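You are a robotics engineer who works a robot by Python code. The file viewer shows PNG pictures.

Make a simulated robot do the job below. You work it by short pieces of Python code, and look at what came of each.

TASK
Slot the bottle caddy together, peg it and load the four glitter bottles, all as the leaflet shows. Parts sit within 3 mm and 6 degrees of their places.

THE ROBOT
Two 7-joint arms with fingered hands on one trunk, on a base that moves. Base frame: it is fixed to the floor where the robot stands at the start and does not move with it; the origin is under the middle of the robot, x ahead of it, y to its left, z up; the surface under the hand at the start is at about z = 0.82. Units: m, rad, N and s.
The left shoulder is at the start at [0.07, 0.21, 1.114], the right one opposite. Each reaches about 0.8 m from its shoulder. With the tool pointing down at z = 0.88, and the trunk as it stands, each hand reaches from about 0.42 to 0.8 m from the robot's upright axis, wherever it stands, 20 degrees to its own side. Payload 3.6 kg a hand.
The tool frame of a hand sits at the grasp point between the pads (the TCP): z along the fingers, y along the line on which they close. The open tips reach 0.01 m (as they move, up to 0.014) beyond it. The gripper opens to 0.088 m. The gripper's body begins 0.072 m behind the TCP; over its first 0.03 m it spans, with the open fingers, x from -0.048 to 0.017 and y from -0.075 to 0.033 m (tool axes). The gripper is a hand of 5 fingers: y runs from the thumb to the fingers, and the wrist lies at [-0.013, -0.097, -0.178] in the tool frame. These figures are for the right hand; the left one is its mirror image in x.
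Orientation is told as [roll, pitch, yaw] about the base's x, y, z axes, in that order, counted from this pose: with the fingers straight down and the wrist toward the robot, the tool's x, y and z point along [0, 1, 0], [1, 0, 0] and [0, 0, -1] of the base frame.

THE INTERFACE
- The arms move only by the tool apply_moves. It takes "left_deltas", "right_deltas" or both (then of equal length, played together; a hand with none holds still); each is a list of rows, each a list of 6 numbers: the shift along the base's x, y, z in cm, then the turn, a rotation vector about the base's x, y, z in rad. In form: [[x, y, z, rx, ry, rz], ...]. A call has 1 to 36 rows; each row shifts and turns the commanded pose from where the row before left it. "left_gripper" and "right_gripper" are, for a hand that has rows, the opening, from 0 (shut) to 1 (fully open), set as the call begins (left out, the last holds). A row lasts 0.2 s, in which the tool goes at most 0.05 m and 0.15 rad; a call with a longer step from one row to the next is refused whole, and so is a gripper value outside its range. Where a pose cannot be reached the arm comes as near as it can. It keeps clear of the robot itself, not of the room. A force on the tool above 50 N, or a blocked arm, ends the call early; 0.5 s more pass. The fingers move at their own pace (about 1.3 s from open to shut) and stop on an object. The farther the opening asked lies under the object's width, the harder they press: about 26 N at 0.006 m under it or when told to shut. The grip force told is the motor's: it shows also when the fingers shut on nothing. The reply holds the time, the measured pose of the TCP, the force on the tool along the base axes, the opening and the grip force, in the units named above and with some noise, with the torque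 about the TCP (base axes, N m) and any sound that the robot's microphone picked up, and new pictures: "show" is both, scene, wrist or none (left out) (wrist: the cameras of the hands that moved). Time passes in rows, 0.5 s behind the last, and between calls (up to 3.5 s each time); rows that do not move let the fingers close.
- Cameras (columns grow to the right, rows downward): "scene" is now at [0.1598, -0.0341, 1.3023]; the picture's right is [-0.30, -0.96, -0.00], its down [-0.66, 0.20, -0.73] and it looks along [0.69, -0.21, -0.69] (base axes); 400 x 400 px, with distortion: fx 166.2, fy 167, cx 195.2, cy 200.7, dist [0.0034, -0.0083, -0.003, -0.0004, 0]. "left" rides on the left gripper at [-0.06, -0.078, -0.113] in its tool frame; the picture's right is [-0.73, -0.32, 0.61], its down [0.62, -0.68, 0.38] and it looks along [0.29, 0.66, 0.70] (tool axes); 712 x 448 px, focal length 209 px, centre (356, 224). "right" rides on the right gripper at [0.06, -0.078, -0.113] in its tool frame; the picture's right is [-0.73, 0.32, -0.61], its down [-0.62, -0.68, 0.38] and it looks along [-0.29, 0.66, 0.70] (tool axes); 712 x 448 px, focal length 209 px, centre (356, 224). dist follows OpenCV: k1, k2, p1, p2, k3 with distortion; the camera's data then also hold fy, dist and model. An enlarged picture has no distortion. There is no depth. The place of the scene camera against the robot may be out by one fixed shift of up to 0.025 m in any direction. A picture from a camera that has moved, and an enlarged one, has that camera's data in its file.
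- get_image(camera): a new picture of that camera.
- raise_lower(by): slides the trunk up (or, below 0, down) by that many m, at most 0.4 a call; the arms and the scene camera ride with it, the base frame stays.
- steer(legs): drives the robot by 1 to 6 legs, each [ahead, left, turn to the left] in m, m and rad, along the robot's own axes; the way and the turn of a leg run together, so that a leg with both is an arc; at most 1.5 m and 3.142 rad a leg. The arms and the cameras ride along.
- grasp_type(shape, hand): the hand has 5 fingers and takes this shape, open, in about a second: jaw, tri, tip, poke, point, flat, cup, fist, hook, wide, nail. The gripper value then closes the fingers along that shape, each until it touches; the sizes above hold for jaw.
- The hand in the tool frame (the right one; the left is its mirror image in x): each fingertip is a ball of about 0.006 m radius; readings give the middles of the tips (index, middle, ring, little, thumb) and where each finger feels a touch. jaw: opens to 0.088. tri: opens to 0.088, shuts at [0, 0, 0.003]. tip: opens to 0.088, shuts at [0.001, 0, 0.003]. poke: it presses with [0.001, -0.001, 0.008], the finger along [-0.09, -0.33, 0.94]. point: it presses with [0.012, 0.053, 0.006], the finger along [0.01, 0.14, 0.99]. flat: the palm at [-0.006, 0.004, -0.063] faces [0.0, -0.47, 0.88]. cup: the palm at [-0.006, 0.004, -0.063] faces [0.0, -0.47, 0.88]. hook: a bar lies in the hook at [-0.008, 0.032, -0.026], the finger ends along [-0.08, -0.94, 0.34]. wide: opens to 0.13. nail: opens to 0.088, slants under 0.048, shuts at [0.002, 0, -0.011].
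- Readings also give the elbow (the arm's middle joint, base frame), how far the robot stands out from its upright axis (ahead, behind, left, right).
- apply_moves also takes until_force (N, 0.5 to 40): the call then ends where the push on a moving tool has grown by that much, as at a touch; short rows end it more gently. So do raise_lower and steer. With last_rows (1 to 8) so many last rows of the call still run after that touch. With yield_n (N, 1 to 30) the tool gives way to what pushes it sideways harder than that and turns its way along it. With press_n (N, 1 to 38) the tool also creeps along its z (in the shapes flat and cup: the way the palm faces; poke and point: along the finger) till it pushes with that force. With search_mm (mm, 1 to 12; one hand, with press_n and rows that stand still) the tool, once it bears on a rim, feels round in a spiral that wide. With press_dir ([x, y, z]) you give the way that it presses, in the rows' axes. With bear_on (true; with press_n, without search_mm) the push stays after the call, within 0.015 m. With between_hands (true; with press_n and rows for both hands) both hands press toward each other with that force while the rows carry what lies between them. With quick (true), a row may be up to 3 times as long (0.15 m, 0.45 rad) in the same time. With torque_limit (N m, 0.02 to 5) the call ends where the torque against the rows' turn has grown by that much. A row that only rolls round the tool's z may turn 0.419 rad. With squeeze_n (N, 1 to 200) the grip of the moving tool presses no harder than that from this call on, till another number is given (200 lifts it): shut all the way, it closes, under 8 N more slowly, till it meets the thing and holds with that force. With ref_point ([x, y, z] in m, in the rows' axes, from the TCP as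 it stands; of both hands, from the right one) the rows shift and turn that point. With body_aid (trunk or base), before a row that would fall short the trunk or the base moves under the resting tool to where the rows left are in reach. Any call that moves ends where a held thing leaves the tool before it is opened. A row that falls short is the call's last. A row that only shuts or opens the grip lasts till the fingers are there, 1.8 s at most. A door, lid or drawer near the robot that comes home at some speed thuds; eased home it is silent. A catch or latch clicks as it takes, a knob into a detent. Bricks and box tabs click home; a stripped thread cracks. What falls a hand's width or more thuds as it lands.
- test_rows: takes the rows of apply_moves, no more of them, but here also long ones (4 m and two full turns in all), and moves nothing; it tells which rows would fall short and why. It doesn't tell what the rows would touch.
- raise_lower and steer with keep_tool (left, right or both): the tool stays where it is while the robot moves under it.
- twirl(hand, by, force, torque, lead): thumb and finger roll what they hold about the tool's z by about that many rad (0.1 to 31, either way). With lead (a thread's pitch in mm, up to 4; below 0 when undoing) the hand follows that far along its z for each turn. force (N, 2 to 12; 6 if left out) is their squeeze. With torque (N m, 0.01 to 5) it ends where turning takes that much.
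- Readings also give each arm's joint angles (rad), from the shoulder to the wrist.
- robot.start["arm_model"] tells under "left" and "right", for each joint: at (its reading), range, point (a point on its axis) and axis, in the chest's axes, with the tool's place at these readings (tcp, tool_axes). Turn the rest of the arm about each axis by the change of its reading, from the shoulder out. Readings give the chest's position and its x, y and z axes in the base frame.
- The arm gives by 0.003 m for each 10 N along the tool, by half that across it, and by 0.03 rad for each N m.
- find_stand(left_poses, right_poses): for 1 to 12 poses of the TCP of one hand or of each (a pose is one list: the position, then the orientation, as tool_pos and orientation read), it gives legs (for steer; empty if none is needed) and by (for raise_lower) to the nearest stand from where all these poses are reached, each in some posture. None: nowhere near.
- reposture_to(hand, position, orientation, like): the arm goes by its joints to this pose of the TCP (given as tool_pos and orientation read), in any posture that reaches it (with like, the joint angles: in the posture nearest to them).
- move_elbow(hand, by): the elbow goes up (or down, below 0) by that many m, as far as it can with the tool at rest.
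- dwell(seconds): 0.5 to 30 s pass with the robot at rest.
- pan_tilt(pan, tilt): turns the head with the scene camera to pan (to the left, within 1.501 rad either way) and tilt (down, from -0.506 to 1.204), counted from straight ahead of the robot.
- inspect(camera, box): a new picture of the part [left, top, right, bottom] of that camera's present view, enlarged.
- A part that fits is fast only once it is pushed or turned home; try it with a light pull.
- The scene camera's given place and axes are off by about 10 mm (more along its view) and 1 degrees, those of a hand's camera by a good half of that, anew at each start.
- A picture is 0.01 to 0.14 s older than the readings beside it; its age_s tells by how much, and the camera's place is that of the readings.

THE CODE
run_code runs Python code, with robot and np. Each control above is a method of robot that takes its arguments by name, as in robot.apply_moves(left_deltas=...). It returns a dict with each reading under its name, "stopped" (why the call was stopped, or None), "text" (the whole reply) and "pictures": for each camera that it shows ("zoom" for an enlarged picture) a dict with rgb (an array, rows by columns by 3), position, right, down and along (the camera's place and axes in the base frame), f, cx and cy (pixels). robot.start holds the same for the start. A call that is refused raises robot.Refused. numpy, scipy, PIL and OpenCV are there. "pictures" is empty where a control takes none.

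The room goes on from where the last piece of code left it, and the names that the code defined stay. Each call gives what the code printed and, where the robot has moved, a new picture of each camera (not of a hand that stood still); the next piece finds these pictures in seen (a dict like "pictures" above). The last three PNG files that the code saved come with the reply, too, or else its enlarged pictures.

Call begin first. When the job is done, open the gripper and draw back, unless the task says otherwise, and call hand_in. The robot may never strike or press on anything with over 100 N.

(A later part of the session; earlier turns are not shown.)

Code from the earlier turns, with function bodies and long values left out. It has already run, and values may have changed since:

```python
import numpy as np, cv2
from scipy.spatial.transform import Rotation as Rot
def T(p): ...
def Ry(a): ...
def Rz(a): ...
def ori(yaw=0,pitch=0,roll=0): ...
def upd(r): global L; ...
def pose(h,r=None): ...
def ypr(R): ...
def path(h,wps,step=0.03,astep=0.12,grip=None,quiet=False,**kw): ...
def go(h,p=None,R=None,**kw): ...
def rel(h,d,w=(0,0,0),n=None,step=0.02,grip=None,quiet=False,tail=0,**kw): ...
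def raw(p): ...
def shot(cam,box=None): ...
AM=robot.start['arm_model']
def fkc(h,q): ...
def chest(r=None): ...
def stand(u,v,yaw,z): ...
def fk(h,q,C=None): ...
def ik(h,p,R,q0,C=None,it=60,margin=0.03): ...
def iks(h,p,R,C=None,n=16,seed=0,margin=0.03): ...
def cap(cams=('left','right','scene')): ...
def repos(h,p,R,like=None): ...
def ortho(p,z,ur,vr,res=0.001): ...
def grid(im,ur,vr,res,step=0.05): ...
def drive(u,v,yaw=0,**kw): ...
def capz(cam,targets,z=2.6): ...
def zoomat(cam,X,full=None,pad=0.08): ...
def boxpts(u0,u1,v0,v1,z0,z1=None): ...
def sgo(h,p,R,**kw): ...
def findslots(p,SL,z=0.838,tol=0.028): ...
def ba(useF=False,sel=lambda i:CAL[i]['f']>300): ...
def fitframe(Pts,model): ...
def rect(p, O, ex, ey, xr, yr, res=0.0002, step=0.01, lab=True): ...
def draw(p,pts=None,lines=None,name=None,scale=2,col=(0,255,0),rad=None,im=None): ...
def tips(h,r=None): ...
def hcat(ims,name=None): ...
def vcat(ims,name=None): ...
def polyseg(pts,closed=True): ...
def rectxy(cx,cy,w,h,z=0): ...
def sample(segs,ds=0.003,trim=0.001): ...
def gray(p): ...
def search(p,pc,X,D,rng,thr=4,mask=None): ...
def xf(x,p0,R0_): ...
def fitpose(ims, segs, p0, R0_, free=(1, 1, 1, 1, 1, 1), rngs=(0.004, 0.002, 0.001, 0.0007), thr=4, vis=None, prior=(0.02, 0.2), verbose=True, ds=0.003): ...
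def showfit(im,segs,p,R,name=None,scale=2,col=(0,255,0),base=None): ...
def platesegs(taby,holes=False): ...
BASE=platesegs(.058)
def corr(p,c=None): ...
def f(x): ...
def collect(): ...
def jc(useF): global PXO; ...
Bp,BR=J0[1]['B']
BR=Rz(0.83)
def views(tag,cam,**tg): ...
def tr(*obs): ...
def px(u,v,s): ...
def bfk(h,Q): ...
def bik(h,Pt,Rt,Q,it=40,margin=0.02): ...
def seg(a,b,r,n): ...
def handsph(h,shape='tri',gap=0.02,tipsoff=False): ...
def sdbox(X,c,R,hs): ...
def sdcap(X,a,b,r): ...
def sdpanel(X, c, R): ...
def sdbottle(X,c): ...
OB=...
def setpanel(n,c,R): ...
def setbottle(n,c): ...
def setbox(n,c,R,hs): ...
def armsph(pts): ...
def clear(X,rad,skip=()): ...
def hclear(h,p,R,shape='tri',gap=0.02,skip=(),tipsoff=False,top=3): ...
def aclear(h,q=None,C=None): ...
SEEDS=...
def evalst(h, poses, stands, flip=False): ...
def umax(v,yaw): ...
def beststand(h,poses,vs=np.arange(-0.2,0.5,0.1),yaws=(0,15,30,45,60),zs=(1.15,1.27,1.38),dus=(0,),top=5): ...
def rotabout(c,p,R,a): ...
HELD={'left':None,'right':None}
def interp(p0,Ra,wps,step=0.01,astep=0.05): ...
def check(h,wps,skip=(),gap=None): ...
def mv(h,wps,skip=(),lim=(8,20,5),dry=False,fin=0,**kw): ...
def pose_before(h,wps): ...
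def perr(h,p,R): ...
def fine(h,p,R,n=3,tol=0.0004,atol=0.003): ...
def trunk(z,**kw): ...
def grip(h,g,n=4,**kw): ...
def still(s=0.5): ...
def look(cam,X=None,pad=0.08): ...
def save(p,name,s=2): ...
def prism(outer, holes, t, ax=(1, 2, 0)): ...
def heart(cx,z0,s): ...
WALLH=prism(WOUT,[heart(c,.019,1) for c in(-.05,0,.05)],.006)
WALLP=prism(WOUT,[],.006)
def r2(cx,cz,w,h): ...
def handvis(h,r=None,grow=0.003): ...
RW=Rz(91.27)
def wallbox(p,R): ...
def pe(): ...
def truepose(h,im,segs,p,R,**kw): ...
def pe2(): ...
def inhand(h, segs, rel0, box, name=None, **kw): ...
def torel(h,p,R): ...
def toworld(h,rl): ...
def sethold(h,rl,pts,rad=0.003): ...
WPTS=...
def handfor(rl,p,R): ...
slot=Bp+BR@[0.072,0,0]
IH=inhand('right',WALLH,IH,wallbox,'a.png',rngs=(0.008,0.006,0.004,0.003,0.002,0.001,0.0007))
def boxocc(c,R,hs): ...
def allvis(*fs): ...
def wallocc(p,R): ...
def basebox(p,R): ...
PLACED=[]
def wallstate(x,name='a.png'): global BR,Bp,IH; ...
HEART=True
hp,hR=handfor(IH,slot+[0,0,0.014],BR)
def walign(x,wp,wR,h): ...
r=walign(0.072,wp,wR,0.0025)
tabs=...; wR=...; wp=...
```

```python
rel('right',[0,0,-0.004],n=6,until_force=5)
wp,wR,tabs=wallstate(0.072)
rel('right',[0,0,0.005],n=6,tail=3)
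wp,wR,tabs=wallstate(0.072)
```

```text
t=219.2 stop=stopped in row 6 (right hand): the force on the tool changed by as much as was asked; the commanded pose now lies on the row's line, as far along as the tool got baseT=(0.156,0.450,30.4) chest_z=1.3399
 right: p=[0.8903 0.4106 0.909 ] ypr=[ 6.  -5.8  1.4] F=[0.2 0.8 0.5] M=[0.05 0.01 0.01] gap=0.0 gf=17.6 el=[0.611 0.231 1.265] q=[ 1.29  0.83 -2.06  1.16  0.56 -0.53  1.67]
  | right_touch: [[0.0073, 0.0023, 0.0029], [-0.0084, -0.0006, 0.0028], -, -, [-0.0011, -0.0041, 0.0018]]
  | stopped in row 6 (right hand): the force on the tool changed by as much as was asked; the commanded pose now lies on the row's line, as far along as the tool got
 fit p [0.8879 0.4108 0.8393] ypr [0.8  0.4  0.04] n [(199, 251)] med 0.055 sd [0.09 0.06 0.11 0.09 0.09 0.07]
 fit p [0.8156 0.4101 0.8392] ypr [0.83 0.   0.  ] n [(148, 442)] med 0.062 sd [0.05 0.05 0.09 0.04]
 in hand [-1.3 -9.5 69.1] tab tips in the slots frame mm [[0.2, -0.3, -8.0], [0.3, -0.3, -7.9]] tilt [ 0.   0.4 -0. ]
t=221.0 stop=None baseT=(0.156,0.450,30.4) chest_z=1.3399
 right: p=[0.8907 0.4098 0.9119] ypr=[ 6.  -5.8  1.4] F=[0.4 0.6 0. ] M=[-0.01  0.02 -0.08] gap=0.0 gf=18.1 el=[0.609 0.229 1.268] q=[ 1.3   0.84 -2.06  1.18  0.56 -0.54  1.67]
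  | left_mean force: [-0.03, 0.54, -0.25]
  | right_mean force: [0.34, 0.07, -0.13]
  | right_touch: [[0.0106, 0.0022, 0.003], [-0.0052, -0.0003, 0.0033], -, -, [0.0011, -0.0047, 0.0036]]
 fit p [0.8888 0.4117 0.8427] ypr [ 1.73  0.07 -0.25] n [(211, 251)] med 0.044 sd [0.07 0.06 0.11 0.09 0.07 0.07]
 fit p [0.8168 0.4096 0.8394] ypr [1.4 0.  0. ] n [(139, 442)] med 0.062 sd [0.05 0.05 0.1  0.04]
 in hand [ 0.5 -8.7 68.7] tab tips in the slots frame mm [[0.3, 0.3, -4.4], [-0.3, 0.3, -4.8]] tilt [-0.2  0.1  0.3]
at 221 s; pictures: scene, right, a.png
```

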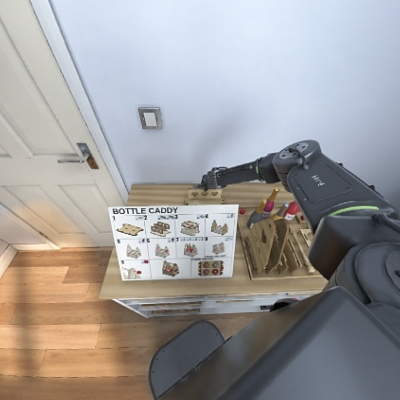

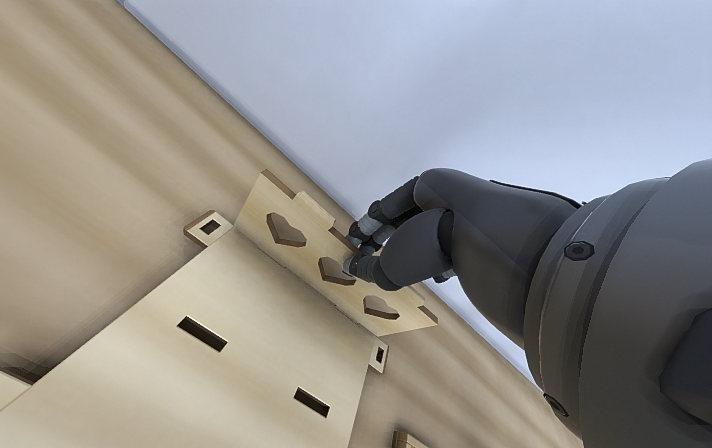

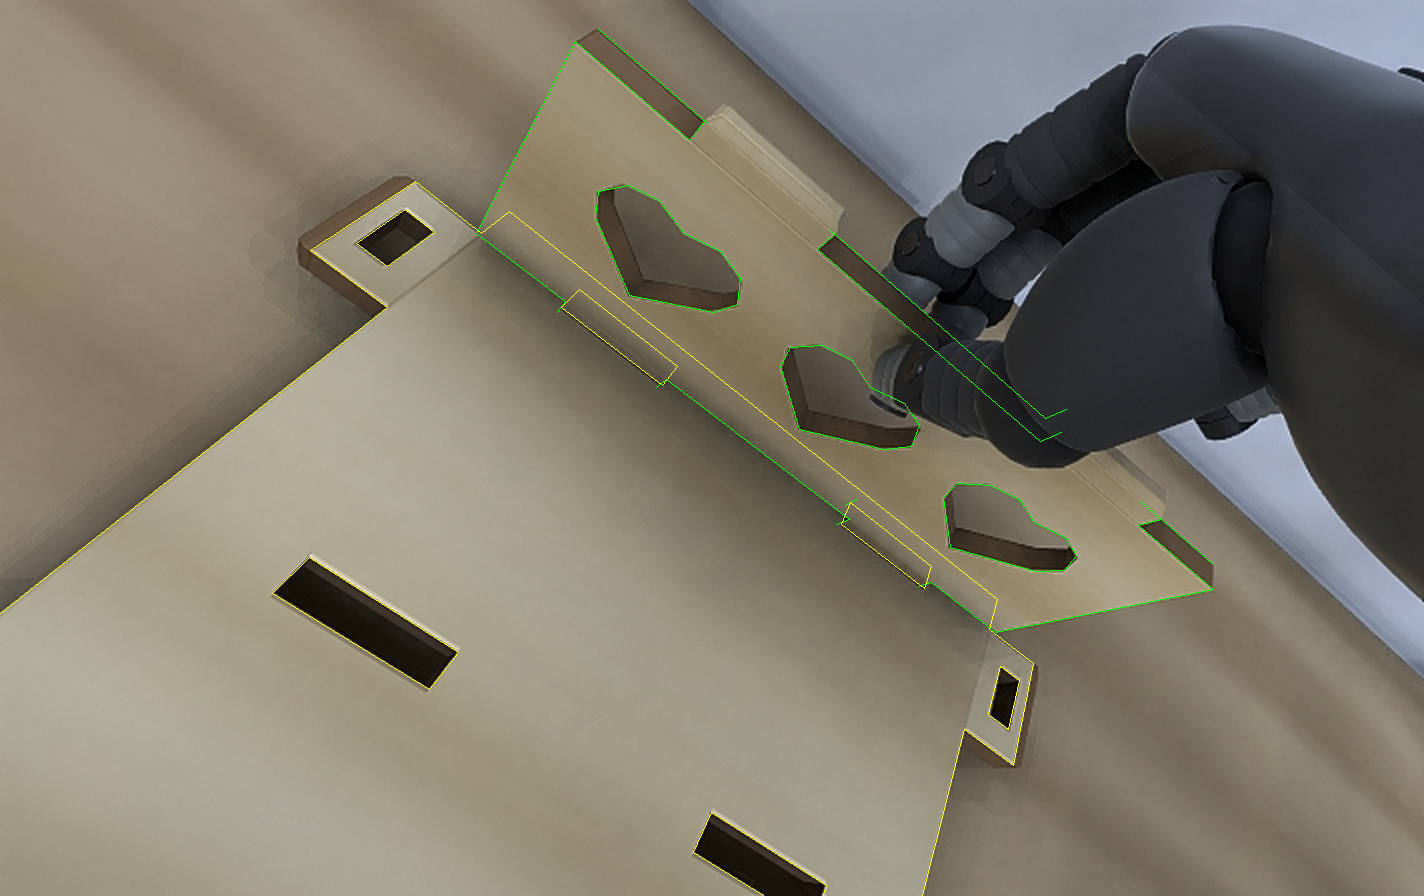

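```python
rel('right',[0,0,-0.007],n=7,until_force=2.5)
grip('right',0.3,n=6)
wp,wR,tabs=wallstate(0.072)
print(L['right_fingertips'])
```

```text
t=223.0 stop=stopped in row 7 (right hand): the force on the tool changed by as much as was asked; the commanded pose now lies on the row's line, as far along as the tool got baseT=(0.156,0.450,30.4) chest_z=1.3399
 right: p=[0.8907 0.4111 0.9083] ypr=[ 6.2 -5.8  1.4] F=[-0.9  0.5  0.4] M=[-0.    0.01 -0.02] gap=0.0 gf=18.3 el=[0.607 0.229 1.262] q=[ 1.29  0.84 -2.05  1.16  0.56 -0.53  1.67]
  | right_touch: [[0.0072, 0.0027, 0.0031], [-0.0046, 0.0001, 0.0041], -, -, [-0.0006, -0.0053, 0.0036]]
  | stopped in row 7 (right hand): the force on the tool changed by as much as was asked; the commanded pose now lies on the row's line, as far along as the tool got
t=225.3 stop=None baseT=(0.156,0.450,30.4) chest_z=1.3399
 right: p=[0.8906 0.411  0.9083] ypr=[ 6.1 -5.8  1.3] F=[-0.2 -0.4 -0.3] M=[ 0.01 -0.03 -0.03] gap=0.0268 gf=0.0 el=[0.607 0.229 1.262] q=[ 1.29  0.84 -2.05  1.16  0.56 -0.53  1.67]
  | left_mean force: [0.1, 0.0, -0.25]
  | right_mean force: [0.31, -0.02, 0.02]
 fit p [0.8883 0.4113 0.8386] ypr [ 1.24 -0.03  0.06] n [(195, 251)] med 0.054 sd [0.09 0.06 0.12 0.09 0.09 0.08]
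 fit p [0.8163 0.4099 0.8384] ypr [1.42 0.   0.  ] n [(126, 442)] med 0.04 sd [0.05 0.05 0.09 0.04]
 in hand [-1.  -9.3 69.2] tab tips in the slots frame mm [[-0.2, -0.3, -7.9], [0.1, -0.3, -7.8]] tilt [ 0.1 -0.  -0.2]
[[0.0067, 0.0196, 0.003], [-0.007, 0.0191, 0.0028], [-0.0211, -0.0059, -0.0467], [-0.0303, -0.0073, -0.0525], [0.0, -0.0206, 0.0028]]
at 225 s; pictures: scene, right, a.png
```

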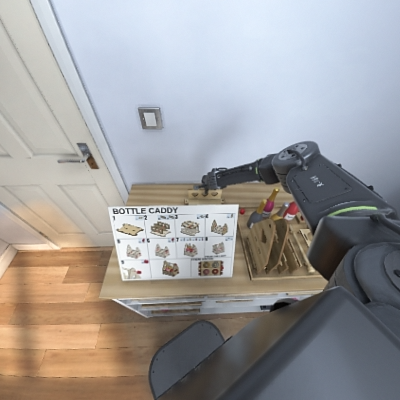

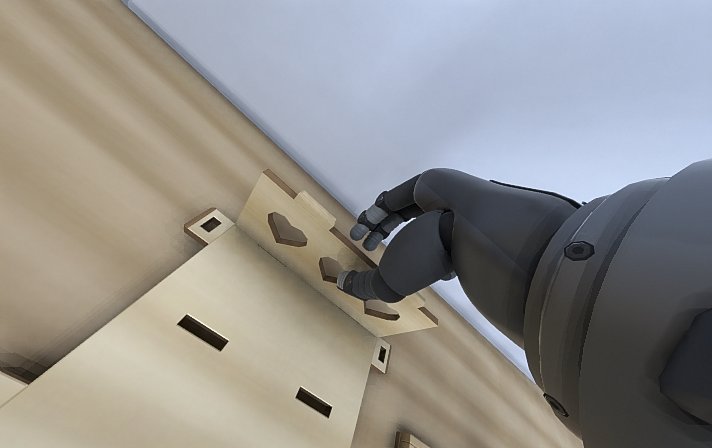

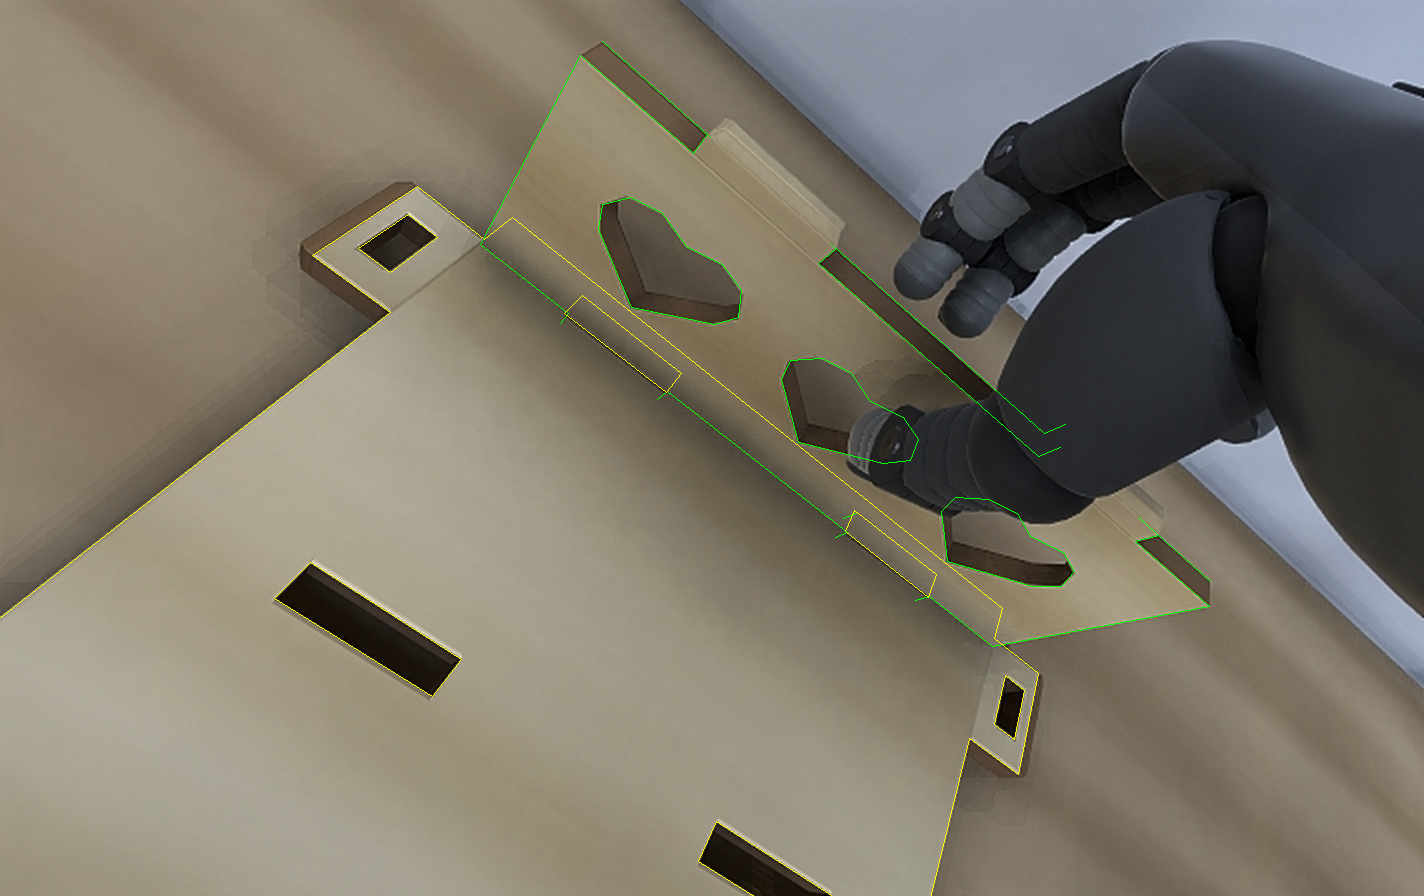

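```python
rel('right',[-0.001,0,-0.007],n=3,quiet=True)
grip('right',0.0,n=6,squeeze_n=200)
wp,wR,tabs=wallstate(0.072)
def turn(h,c,a,shift=(0,0,0),da=3,skip=(),lim=(8,20,-99),**kw):
    p,R=pose(h); n=int(np.ceil(abs(a)/da)) or 1; c=np.array([c[0],c[1],p[2]])
    wps=[(rotabout(c,p,R,a*t)[0]+np.array(shift)*t,Rz(a*t)@R) for t in np.arange(1,n+1)/n]
    return mv(h,wps,skip=skip,lim=lim,**kw)
HELD['right']=None
turn('right',Bp,25,da=2)
BR=Rz(25)@BR
wp,wR,tabs=wallstate(0.072)
```

```text
t=229.3 stop=None baseT=(0.156,0.450,30.4) chest_z=1.3399
 right: p=[0.8876 0.4095 0.9001] ypr=[ 6.1 -5.8  1.4] F=[ 0.2 -0.7  0.5] M=[ 0.01  0.02 -0.07] gap=0.0 gf=26.5 el=[0.608 0.23  1.26 ] q=[ 1.26  0.83 -2.04  1.14  0.54 -0.53  1.69]
  | left_mean force: [0.05, 0.04, -0.04]
  | right_mean force: [0.1, -0.18, 0.25]
  | right_touch: [[0.0088, 0.0023, 0.0043], [-0.0073, 0.0005, 0.0015], -, -, [0.0012, -0.0053, 0.0032]]
 fit p [0.8888 0.4114 0.8391] ypr [ 1.86 -0.97 -0.  ] n [(186, 251)] med 0.053 sd [0.09 0.06 0.12 0.09 0.09 0.08]
 fit p [0.8169 0.4096 0.8389] ypr [1.58 0.   0.  ] n [(130, 442)] med 0.041 sd [0.05 0.05 0.09 0.04]
 in hand [ 0.3 -4.7 60.9] tab tips in the slots frame mm [[0.3, -0.2, -7.8], [-0.1, -0.2, -7.8]] tilt [ 0.  -1.   0.3]
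check {'hand': (66, 'strut', 3), 'arm': (39, 'leaf'), 'held': (999,), 'margin': 0.31, 'err': 0.0002, 'q': array([ 1.35,  0.77, -2.25,  1.05,  0.64, -0.11,  1.41])} 
t=232.5 stop=None baseT=(0.156,0.450,30.4) chest_z=1.3399
 right: p=[0.8813 0.4395 0.8997] ypr=[30.8 -5.5  1.5] F=[-0.4  0.2 -0.4] M=[ 0.01  0.   -0.1 ] gap=0.0 gf=25.8 el=[0.617 0.245 1.271] q=[ 1.35  0.78 -2.24  1.05  0.68 -0.12  1.37]
  | right_touch: [[0.0081, 0.0021, 0.0035], [-0.0072, 0.0019, 0.0019], -, -, [-0.0001, -0.0042, 0.0021]]
  arm clear (50, 'leaf')
 fit p [0.8813 0.4405 0.8395] ypr [24.45 -0.45 -0.02] n [(186, 251)] med 0.05 sd [0.09 0.06 0.12 0.09 0.09 0.07]
 fit p [0.8157 0.4111 0.8393] ypr [24.13  0.    0.  ] n [(126, 442)] med 0.04 sd [0.05 0.05 0.09 0.04]
 in hand [-0.7 -5.2 60. ] tab tips in the slots frame mm [[0.2, 0.1, -7.8], [-0.3, 0.1, -7.8]] tilt [-0.  -0.5  0.3]
at 233 s; pictures: scene, right, a.png
```

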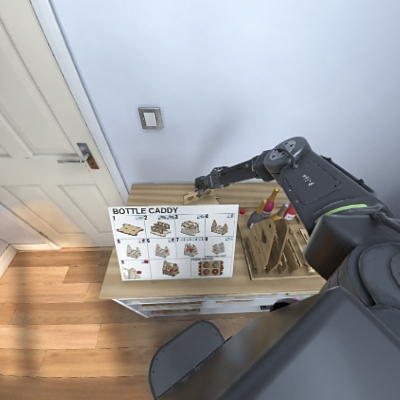

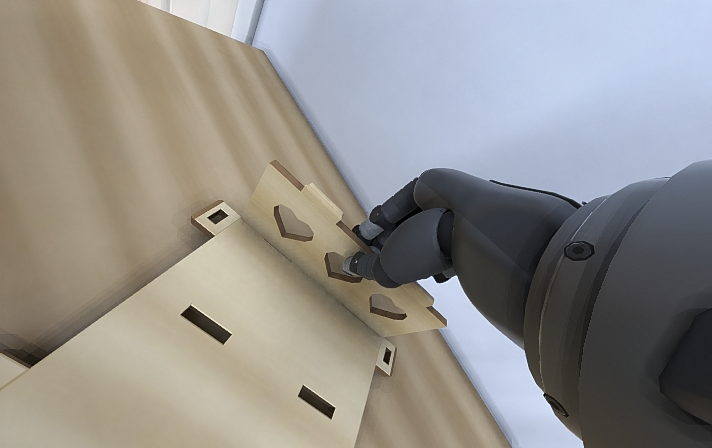

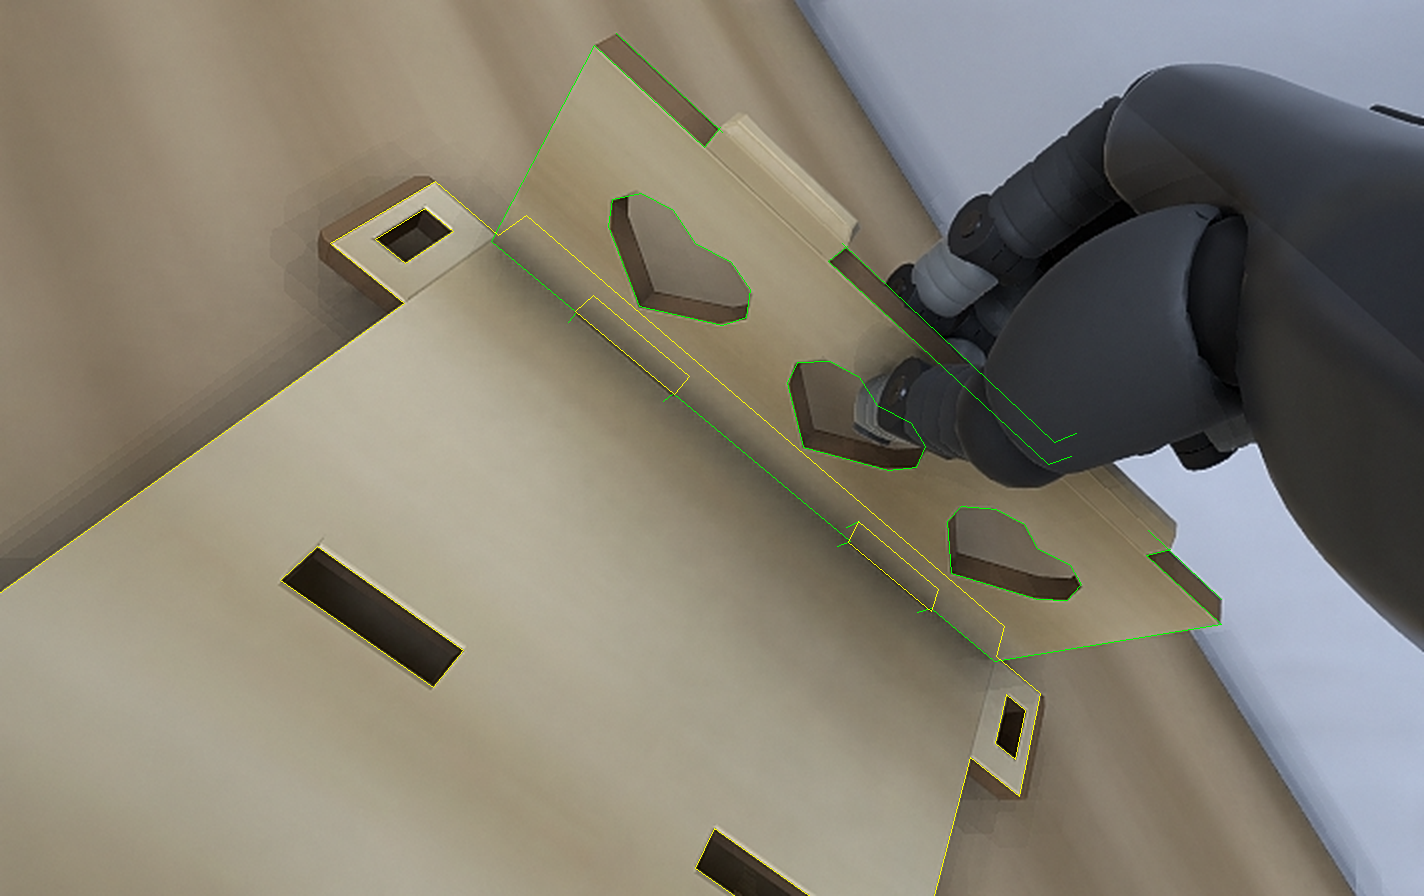

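```python
turn('right',Bp,25,da=2); BR=Rz(25)@BR
wp,wR,tabs=wallstate(0.072)
turn('right',Bp,25,da=2); BR=Rz(25)@BR
wp,wR,tabs=wallstate(0.072)
```

```text
check {'hand': (59, 'strut', 3), 'arm': (52, 'leaf'), 'held': (999,), 'margin': 0.04, 'err': 0.0002, 'q': array([ 1.41,  0.65, -2.53,  0.9 ,  0.62,  0.34,  1.35])} 
t=235.6 stop=None baseT=(0.156,0.450,30.4) chest_z=1.3404
 right: p=[0.8646 0.4653 0.9008] ypr=[55.6 -5.4  1.4] F=[0.8 1.1 0. ] M=[ 0.02  0.01 -0.12] gap=0.0 gf=25.8 el=[0.619 0.272 1.274] q=[ 1.38  0.68 -2.44  0.9   0.45  0.31  1.44]
  | right_touch: [[0.0084, 0.0015, 0.0038], [-0.0082, 0.0014, 0.0019], -, -, [-0.0006, -0.0045, 0.0036]]
  arm clear (62, 'leaf')
 fit p [0.8626 0.4657 0.8394] ypr [49.27 -0.9  -0.17] n [(199, 251)] med 0.076 sd [0.16 0.07 0.2  0.13 0.09 0.1 ]
 fit p [0.8155 0.4112 0.8396] ypr [49.18  0.    0.  ] n [(130, 442)] med 0.037 sd [0.05 0.04 0.09 0.04]
 in hand [ 0.3 -6.5 61.1] tab tips in the slots frame mm [[0.3, -0.0, -8.1], [0.1, -0.0, -8.4]] tilt [-0.2 -0.9  0.1]
check {'hand': (60, 'strut', 3), 'arm': (62, 'leaf'), 'held': (999,), 'margin': 0.1, 'err': 0.0001, 'q': array([ 1.33,  0.59, -2.46,  0.69,  0.33,  0.71,  1.3 ])} 
t=238.7 stop=None baseT=(0.156,0.450,30.4) chest_z=1.3397
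 right: p=[0.8369 0.4819 0.8991] ypr=[80.6 -5.6  1.5] F=[0.7 0.1 1. ] M=[ 0.01  0.   -0.13] gap=0.0 gf=26.2 el=[0.612 0.284 1.245] q=[ 1.25  0.65 -2.17  0.69 -0.01  0.7   1.44]
  | right_touch: [[0.0077, 0.0018, 0.0033], [-0.0081, 0.0014, 0.002], -, -, [-0.0012, -0.0052, 0.003]]
  arm clear (57, 'leaf')
 fit p [0.8367 0.4822 0.8394] ypr [76.79 -1.01  0.16] n [(199, 251)] med 0.083 sd [0.14 0.1  0.21 0.12 0.11 0.1 ]
 fit p [0.82   0.4121 0.8396] ypr [76.42  0.    0.  ] n [(144, 442)] med 0.035 sd [0.05 0.04 0.08 0.03]
 in hand [-1.3 -5.6 59.5] tab tips in the slots frame mm [[0.5, 0.3, -8.4], [-0.0, 0.3, -8.2]] tilt [ 0.2 -1.   0.4]
at 239 s; pictures: scene, right, a.png
```

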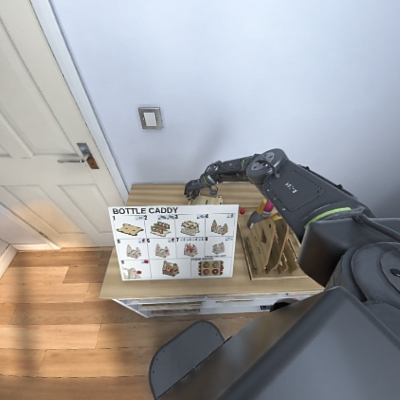

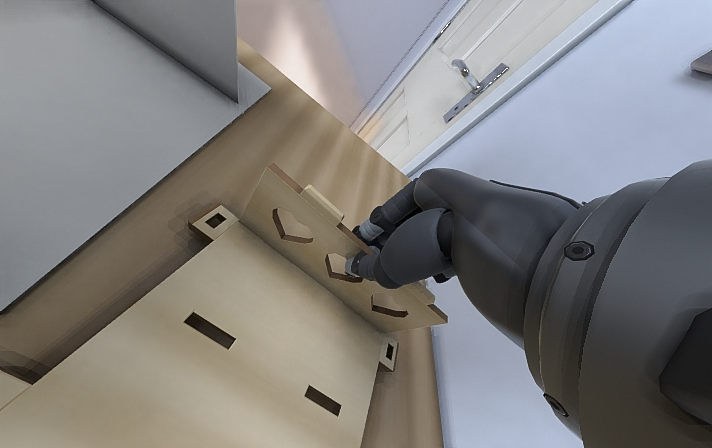

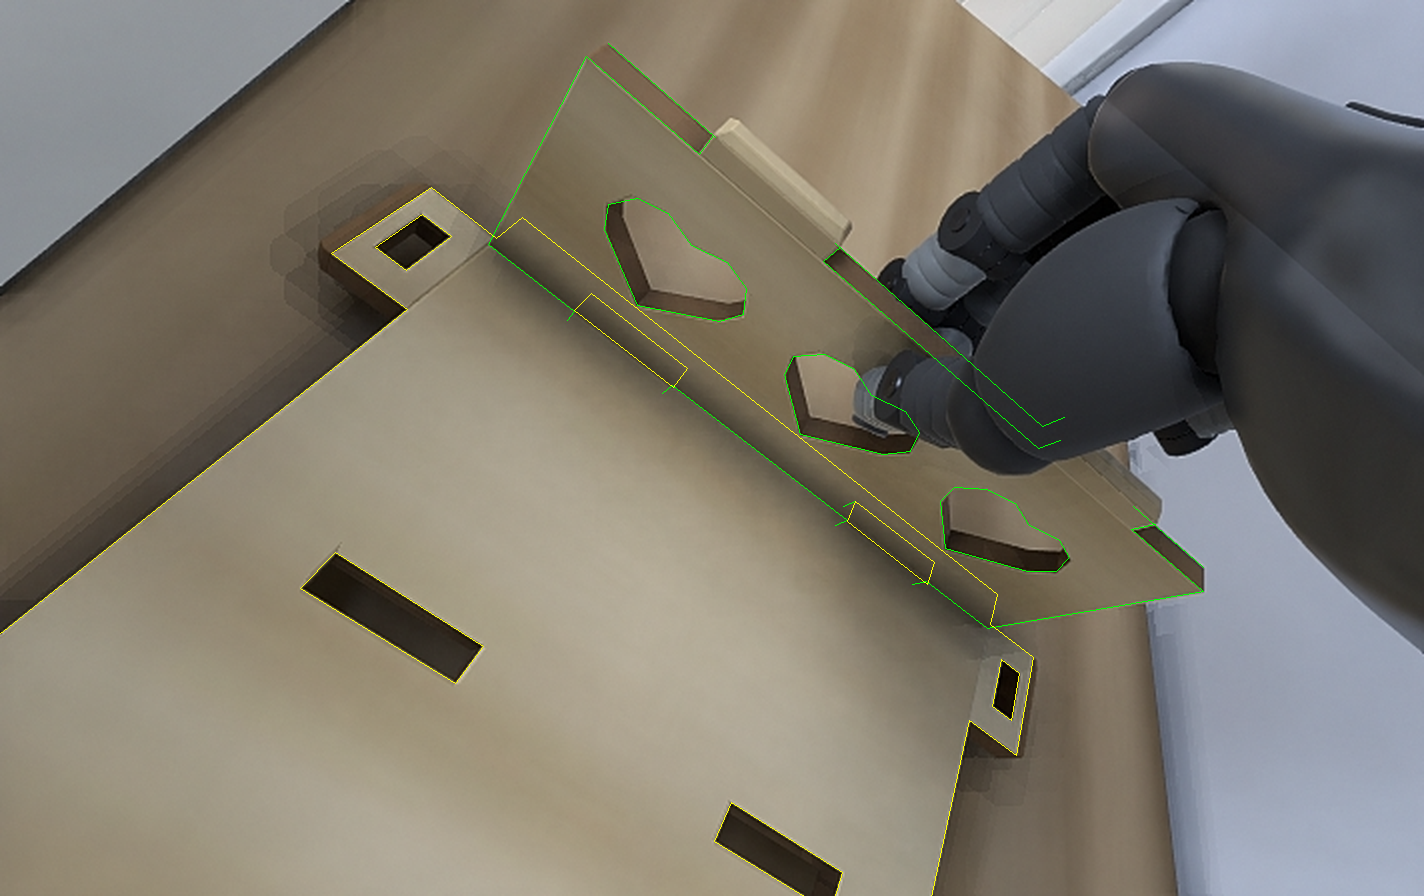

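```python
grip('right',0.3,n=6)
wp,wR,tabs=wallstate(0.072)
PLACED=[(wp,wR)]
def setwall(n,p,R): setbox(n,p+R@[0,0,.039],R,[.003,.085,.039])
setwall('W+',wp,wR)
mv('right',[([0.837,0.478,0.95],None),([0.80,0.40,1.1],ori(60,-5)),([0.74,0.33,1.22],ori(60,-5))],skip=('W+',))
```

```text
t=241.1 stop=None baseT=(0.156,0.450,30.4) chest_z=1.3397
 right: p=[0.8369 0.4816 0.899 ] ypr=[80.9 -5.5  1.5] F=[-0.5 -0.2  0.9] M=[-0.02 -0.02 -0.02] gap=0.028 gf=0.0 el=[0.612 0.284 1.245] q=[ 1.25  0.65 -2.18  0.68 -0.01  0.71  1.43]
  | left_mean force: [0.06, -0.19, -0.09]
  | right_mean force: [0.0, -0.02, 0.46]
 fit p [0.837  0.4823 0.8389] ypr [76.49  0.5   0.07] n [(193, 251)] med 0.076 sd [0.08 0.09 0.16 0.11 0.11 0.1 ]
 fit p [0.8199 0.4121 0.8396] ypr [76.43  0.    0.  ] n [(143, 442)] med 0.036 sd [0.05 0.04 0.09 0.03]
 in hand [-1.5 -5.1 59.9] tab tips in the slots frame mm [[0.3, -0.1, -8.7], [0.2, -0.1, -8.6]] tilt [0.1 0.5 0.1]
check {'hand': (64, 'leaf', 3), 'arm': (65, 'leaf'), 'held': (999,), 'margin': 0.02, 'err': 0.0002, 'q': array([ 2.6 ,  1.72, -2.33,  1.95, -1.42,  1.15,  2.9 ])} 
t=244.6 stop=None baseT=(0.156,0.450,30.4) chest_z=1.3423
 right: p=[0.7396 0.3284 1.2201] ypr=[60.4 -5.2 -0.1] F=[-0.2  0.  -0.6] M=[ 0.01 -0.02  0.02] gap=0.028 gf=0.0 el=[0.479 0.037 1.323] q=[ 2.33  1.7  -2.11  1.96 -1.4   1.09  2.88]
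  arm clear (201, 'endA')
at 245 s; pictures: scene, right, a.png
```

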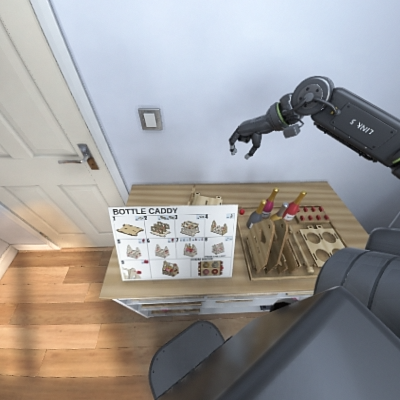

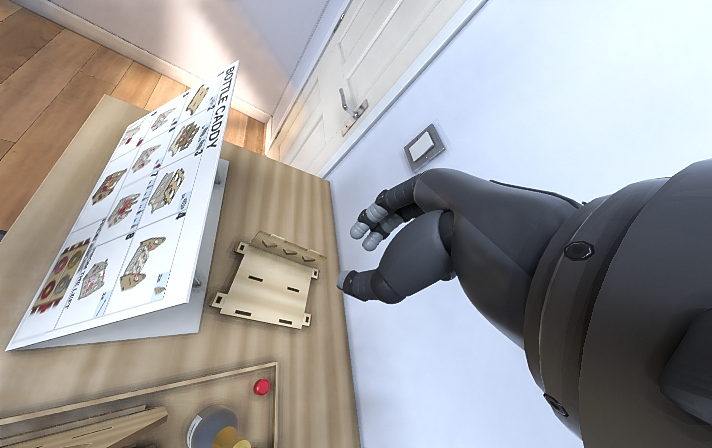

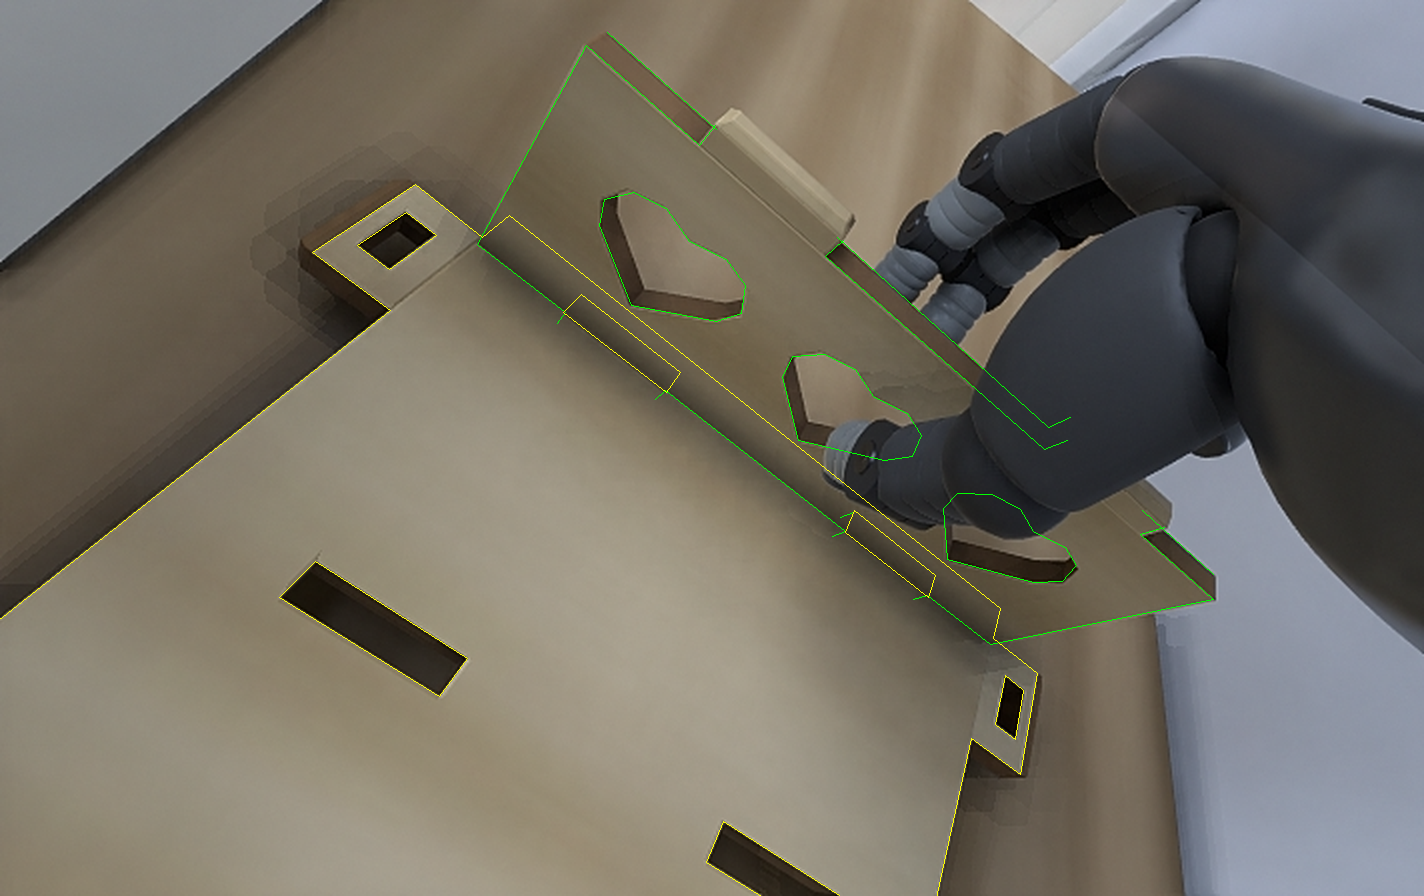

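```python
poses=[([0.591,0.0965,0.893],ori(91)),([0.59,0.1385,0.893],ori(91)),([0.60,0.10,1.11],ori(85)),([0.78,0.15,1.11],ori(76)),([0.82,0.41,1.1],ori(76)),([0.82,0.412,0.9],ori(76)),([0.803,0.342,0.9],ori(76))]
st,Q=beststand('right',poses,vs=np.arange(0.2,0.5,0.025),yaws=(10,20,30,40),zs=(1.2,1.27,1.34,1.39)); print(Q.round(2))
```

```text
(np.float64(0.178), 0.45, 10, 1.34) margin [0.5  0.58 0.29 0.32 0.57 0.28 0.5 ] clear [115.  93. 235. 214. 174.  43.  45.] score 28.0
(np.float64(0.164), 0.4, 20, 1.34) margin [0.31 0.47 0.25 0.37 0.51 0.44 0.59] clear [115.  93. 235. 215. 174.  55.  56.] score 25.0
(np.float64(0.178), 0.475, 10, 1.34) margin [0.45 0.54 0.25 0.27 0.55 0.3  0.49] clear [115.  93. 235. 213. 174.  42.  45.] score 25.0
(np.float64(0.179), 0.425, 10, 1.34) margin [0.55 0.61 0.32 0.37 0.58 0.24 0.51] clear [115.  93. 235. 215. 174.  45.  46.] score 24.0
(np.float64(0.163), 0.425, 20, 1.34) margin [0.24 0.37 0.32 0.32 0.62 0.47 0.54] clear [115.  93. 235. 214. 174.  54.  54.] score 24.0
[[ 0.39  1.35 -1.09  1.42  2.27 -0.91 -1.9 ]
 [ 0.42  1.33 -1.11  1.54  2.18 -0.83 -1.76]
 [ 0.8   1.75 -1.09  1.83  2.3  -1.12 -1.46]
 [ 1.77  1.12 -2.07  1.19  2.43 -1.1  -1.37]
 [ 1.6   0.63 -1.86  1.18  2.19 -0.85 -0.85]
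 [ 1.13  0.36 -1.66  0.61  2.24 -0.78 -1.31]
 [ 1.14  0.58 -1.72  0.84  2.29 -0.74 -1.35]]
at 245 s; pictures: none, as the robot has not moved
```

```python
def goodq(h,p,R,pref=None):
    C=chest(); c=[]
    for s in SEEDS:
        q,e=ik(h,p,R,s,C)
        rg=np.array(AM[h]['range'])
        if e<1e-3 and q[5]<0: c.append((min(np.minimum(q-rg[:,0],rg[:,1]-q).min(),0.5)-(0 if pref is None else 0.1*np.linalg.norm(q-pref)),q))
    c.sort(key=lambda x:-x[0]); return c[0][1]
mv('right',([0.74,0.30,1.25],ori(60,-5)))
drive(0.17,0.42,15)
q=goodq('right',[0.72,0.13,1.22],ori(70)); print(q)
repos('right',[0.72,0.13,1.22],ori(70),q)
upd(robot.pan_tilt(pan=-0.85,tilt=0.85));
mv('right',[([0.64,0.085,1.1],ori(85)),([0.591,0.09,1.0],ori(91.27)),([0.591,0.0965,0.945],ori(91.27))],grip=0.25)
pw=np.array([0.591,0.0965,0.831]); a=look('right',wallbox(pw,RW))
pw,Rw=fitpose([a],WALLP,pw,RW,vis=handvis('right'),rngs=(0.004,0.003,0.002,0.001,0.0007),thr=3); showfit(a,WALLP,pw,Rw,'a.png');
```

```text
check {'hand': (152, 'leaf', 40), 'arm': (198, 'endA'), 'held': (999,), 'margin': 0.13, 'err': 0.0002, 'q': array([ 2.38,  1.73, -2.04,  1.9 , -1.35,  1.23,  2.83])} 
t=245.6 stop=None baseT=(0.156,0.450,30.4) chest_z=1.3423
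 right: p=[0.739  0.3003 1.252 ] ypr=[59.8 -5.2  0. ] F=[ 0.1 -0.5 -0.1] M=[-0.    0.03 -0.02] gap=0.028 gf=0.1 el=[0.47  0.036 1.318] q=[ 2.36  1.73 -2.01  1.91 -1.35  1.22  2.84]
  arm clear (199, 'endA')
t=248.1 stop=None baseT=(0.166,0.417,14.9) chest_z=1.3425
 left: p=[0.6337 0.9097 1.3807] ypr=[15.  -0.1 15.1] F=[-0.1 -0.1  0.1] M=[-0.04  0.04  0.02] gap=0.0875 gf=0.0 el=[0.265 0.898 1.486] q=[ 2.41  0.91 -2.1   1.52  1.52 -1.3   0.46]
 right: p=[0.6921 0.1217 1.252 ] ypr=[44.4 -5.2 -0.1] F=[-0.7 -0.3  0.7] M=[-0.02  0.   -0.02] gap=0.028 gf=0.0 el=[ 0.363 -0.063  1.318] q=[ 2.36  1.73 -2.01  1.91 -1.35  1.23  2.84]
[ 2.3903  1.4599 -2.2995  1.593   2.1546 -1.2385 -0.9169]
t=252.1 stop=None baseT=(0.166,0.417,14.9) chest_z=1.3473
 right: p=[0.7193 0.1293 1.2209] ypr=[70.   0.   0.2] F=[ 0.4  0.2 -0.3] M=[-0.02 -0.02  0.04] gap=0.028 gf=0.1 el=[ 0.416 -0.045  1.363] q=[ 2.08  1.49 -1.96  1.61  2.1  -1.26 -0.89]
check {'hand': (28, 'wall1', 40), 'arm': (144, 'endA'), 'held': (999,), 'margin': 0.03, 'err': 0.0002, 'q': array([ 1.78,  1.54, -2.54,  1.65,  2.42, -0.79, -1.86])} 
t=256.3 stop=None baseT=(0.166,0.417,14.9) chest_z=1.3424
 right: p=[0.5906 0.0975 0.9462] ypr=[91.4 -0.1 -0.2] F=[-0.5 -0.   0. ] M=[-0.04 -0.01  0.01] gap=0.021 gf=0.0 el=[ 0.397 -0.051  1.326] q=[ 1.61  1.55 -2.36  1.65  2.41 -0.79 -1.86]
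  arm clear (143, 'endA')
 fit p [0.5904 0.0966 0.8307] ypr [91.24  2.87  0.02] n [(129, 161)] med 0.05 sd [0.1  0.11 0.24 0.09 0.15 0.08]
at 256 s; pictures: scene, right, left, a.png
```

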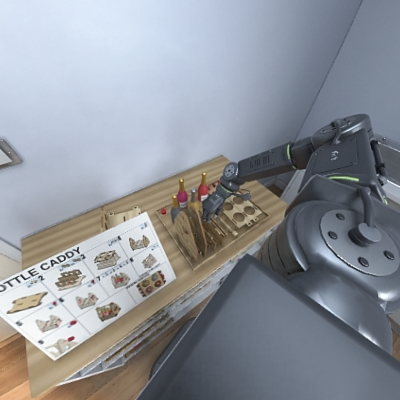

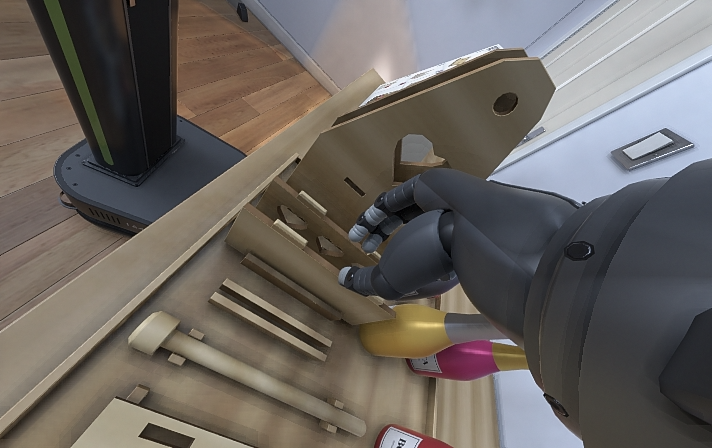

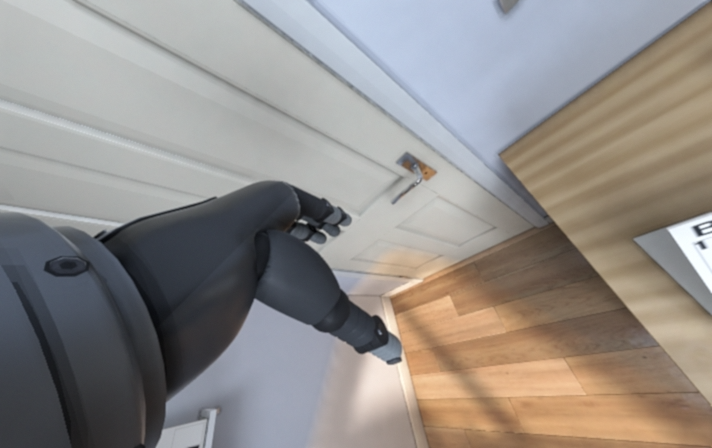

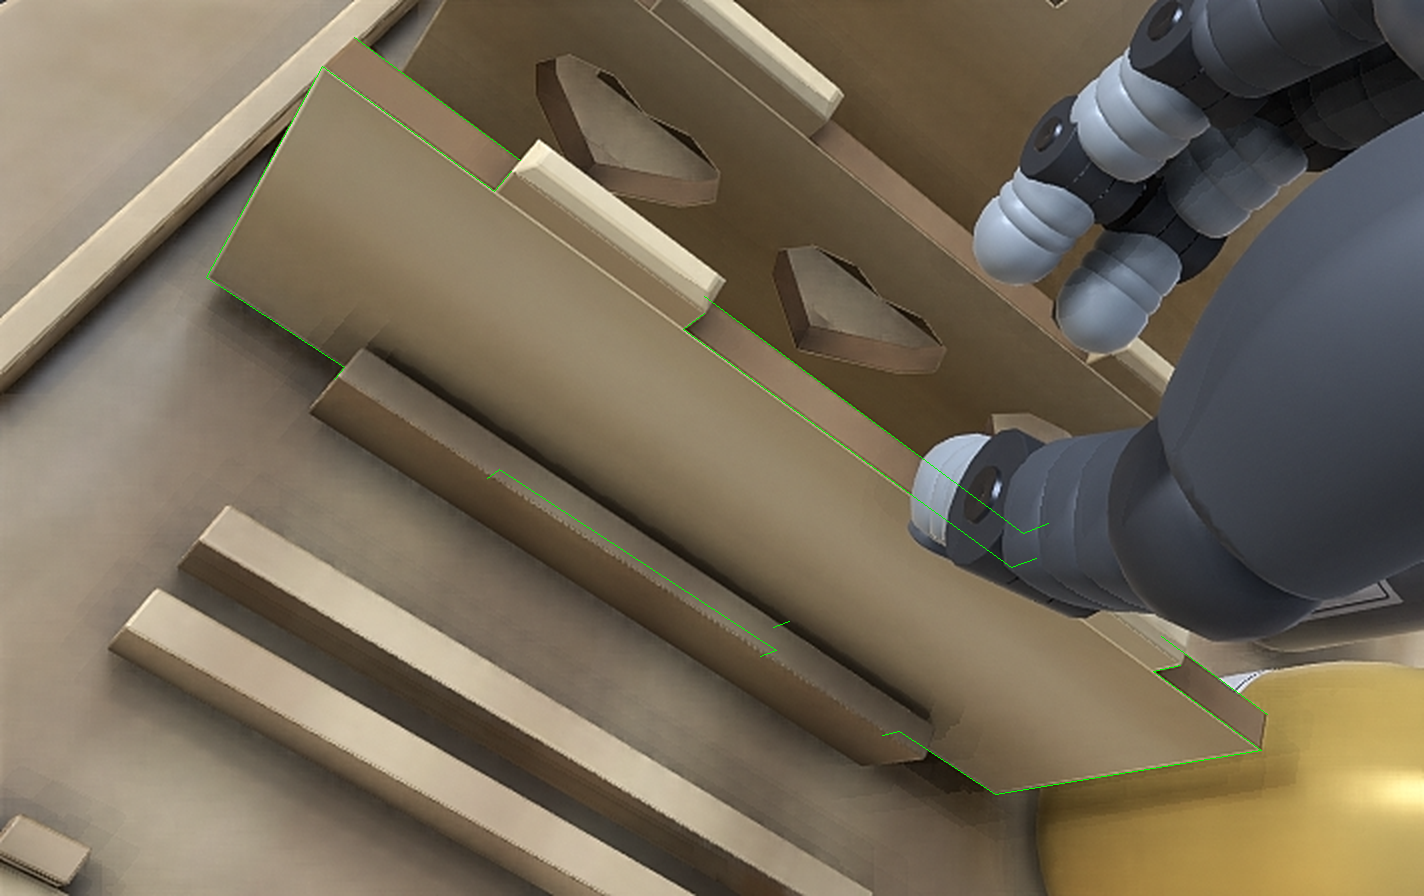

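```python
def pickwall(pw,Rw,segs,name,depth=0.010,pitch=-4):
    global IH
    G=pw+Rw@[0,0,0.07-depth]; G[1]-=0.001; R=ori(91.25,pitch)
    mv('right',[([G[0],G[1],0.925],R),(G,R)],skip=(name,),lim=(-3,20,5),step=0.01,until_force=5)
    grip('right',0.0,n=6,squeeze_n=200); del OB[name]
    IH=inhand('right',segs,torel('right',pw,Rw),wallbox)
    rel('right',[-0.002,0,0.04],n=8,until_force=6)
    IH=inhand('right',segs,IH,wallbox,'a.png',rngs=(0.008,0.006,0.004,0.003,0.002,0.001,0.0007)); sethold('right',IH,WPTS)
pickwall(pw,Rw,WALLP,'wall1',depth=0.013)
for i in range(2): still(1.5); IH=inhand('right',WALLP,IH,wallbox,rngs=(0.008,0.006,0.004,0.003,0.002,0.001,0.0007))
```

```text
check {'hand': (0, 'wall2', 21), 'arm': (117, 'gold'), 'held': (999,), 'margin': 0.02, 'err': 0.0001, 'q': array([ 1.26,  1.36, -2.26,  1.43,  2.84, -0.75, -2.25])} 
t=259.2 stop=None baseT=(0.166,0.417,14.9) chest_z=1.3412
 right: p=[0.5908 0.0973 0.8861] ypr=[91.4 -3.9 -0.1] F=[-0.9  0.3  0.2] M=[ 0.02 -0.05  0.01] gap=0.021 gf=0.0 el=[ 0.436 -0.034  1.296] q=[ 1.25  1.37 -2.23  1.44  2.82 -0.76 -2.25]
  arm clear (119, 'gold')
t=261.4 stop=None baseT=(0.166,0.417,14.9) chest_z=1.3412
 right: p=[0.591  0.0976 0.8857] ypr=[91.4 -3.9 -0.1] F=[0.4 0.7 0.6] M=[0.01 0.   0.02] gap=0.0 gf=26.2 el=[ 0.437 -0.034  1.297] q=[ 1.25  1.37 -2.23  1.44  2.82 -0.76 -2.25]
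  | left_mean force: [-0.01, -0.11, 0.04]
  | right_mean force: [-0.01, -0.04, 0.11]
  | right_touch: [[0.0078, 0.002, 0.004], [-0.0065, 0.0011, 0.0029], -, -, [0.0004, -0.0045, 0.0033]]
 fit p [0.5912 0.0972 0.8305] ypr [91.18  0.72 -0.08] n [(133, 161)] med 0.088 sd [0.1  0.18 0.19 0.15 0.14 0.15]
 in hand [-0.1 -4.1 55.1] change [-0.8  0.6  0.3] [-2.15 -0.12  0.05]
t=263.5 stop=None baseT=(0.166,0.417,14.9) chest_z=1.3454
 right: p=[0.5899 0.0976 0.9263] ypr=[91.4 -3.9 -0.1] F=[ 0.3 -0.4 -0.3] M=[-0.02  0.01 -0.02] gap=0.0 gf=26.1 el=[ 0.411 -0.048  1.315] q=[ 1.2   1.49 -2.04  1.55  2.61 -0.8  -2.06]
  | right_touch: [[0.0082, 0.0016, 0.0044], [-0.007, 0.0028, 0.0031], -, -, [0.0, -0.003, 0.0027]]
 fit p [0.5877 0.0957 0.8711] ypr [92.25  1.76  0.99] n [(134, 161)] med 0.051 sd [0.08 0.13 0.2  0.1  0.13 0.11]
 in hand [ 2.3 -5.6 54.9] change [ 2.4 -1.5 -0.2] [ 1.04  1.13 -0.98]
 fit p [0.5877 0.0957 0.8713] ypr [92.25  1.73  1.04] n [(135, 161)] med 0.051 sd [0.08 0.12 0.19 0.1  0.12 0.1 ]
 in hand [ 2.3 -5.6 54.9] change [ 0.  -0.1 -0. ] [-0.03  0.05  0.  ]
 fit p [0.5879 0.0958 0.8712] ypr [91.57  1.62  0.65] n [(133, 161)] med 0.038 sd [0.08 0.12 0.19 0.1  0.12 0.11]
 in hand [ 2.2 -5.4 55. ] change [-0.2  0.2  0.1] [-0.11 -0.44  0.64]
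at 267 s; pictures: scene, right, a.png
```

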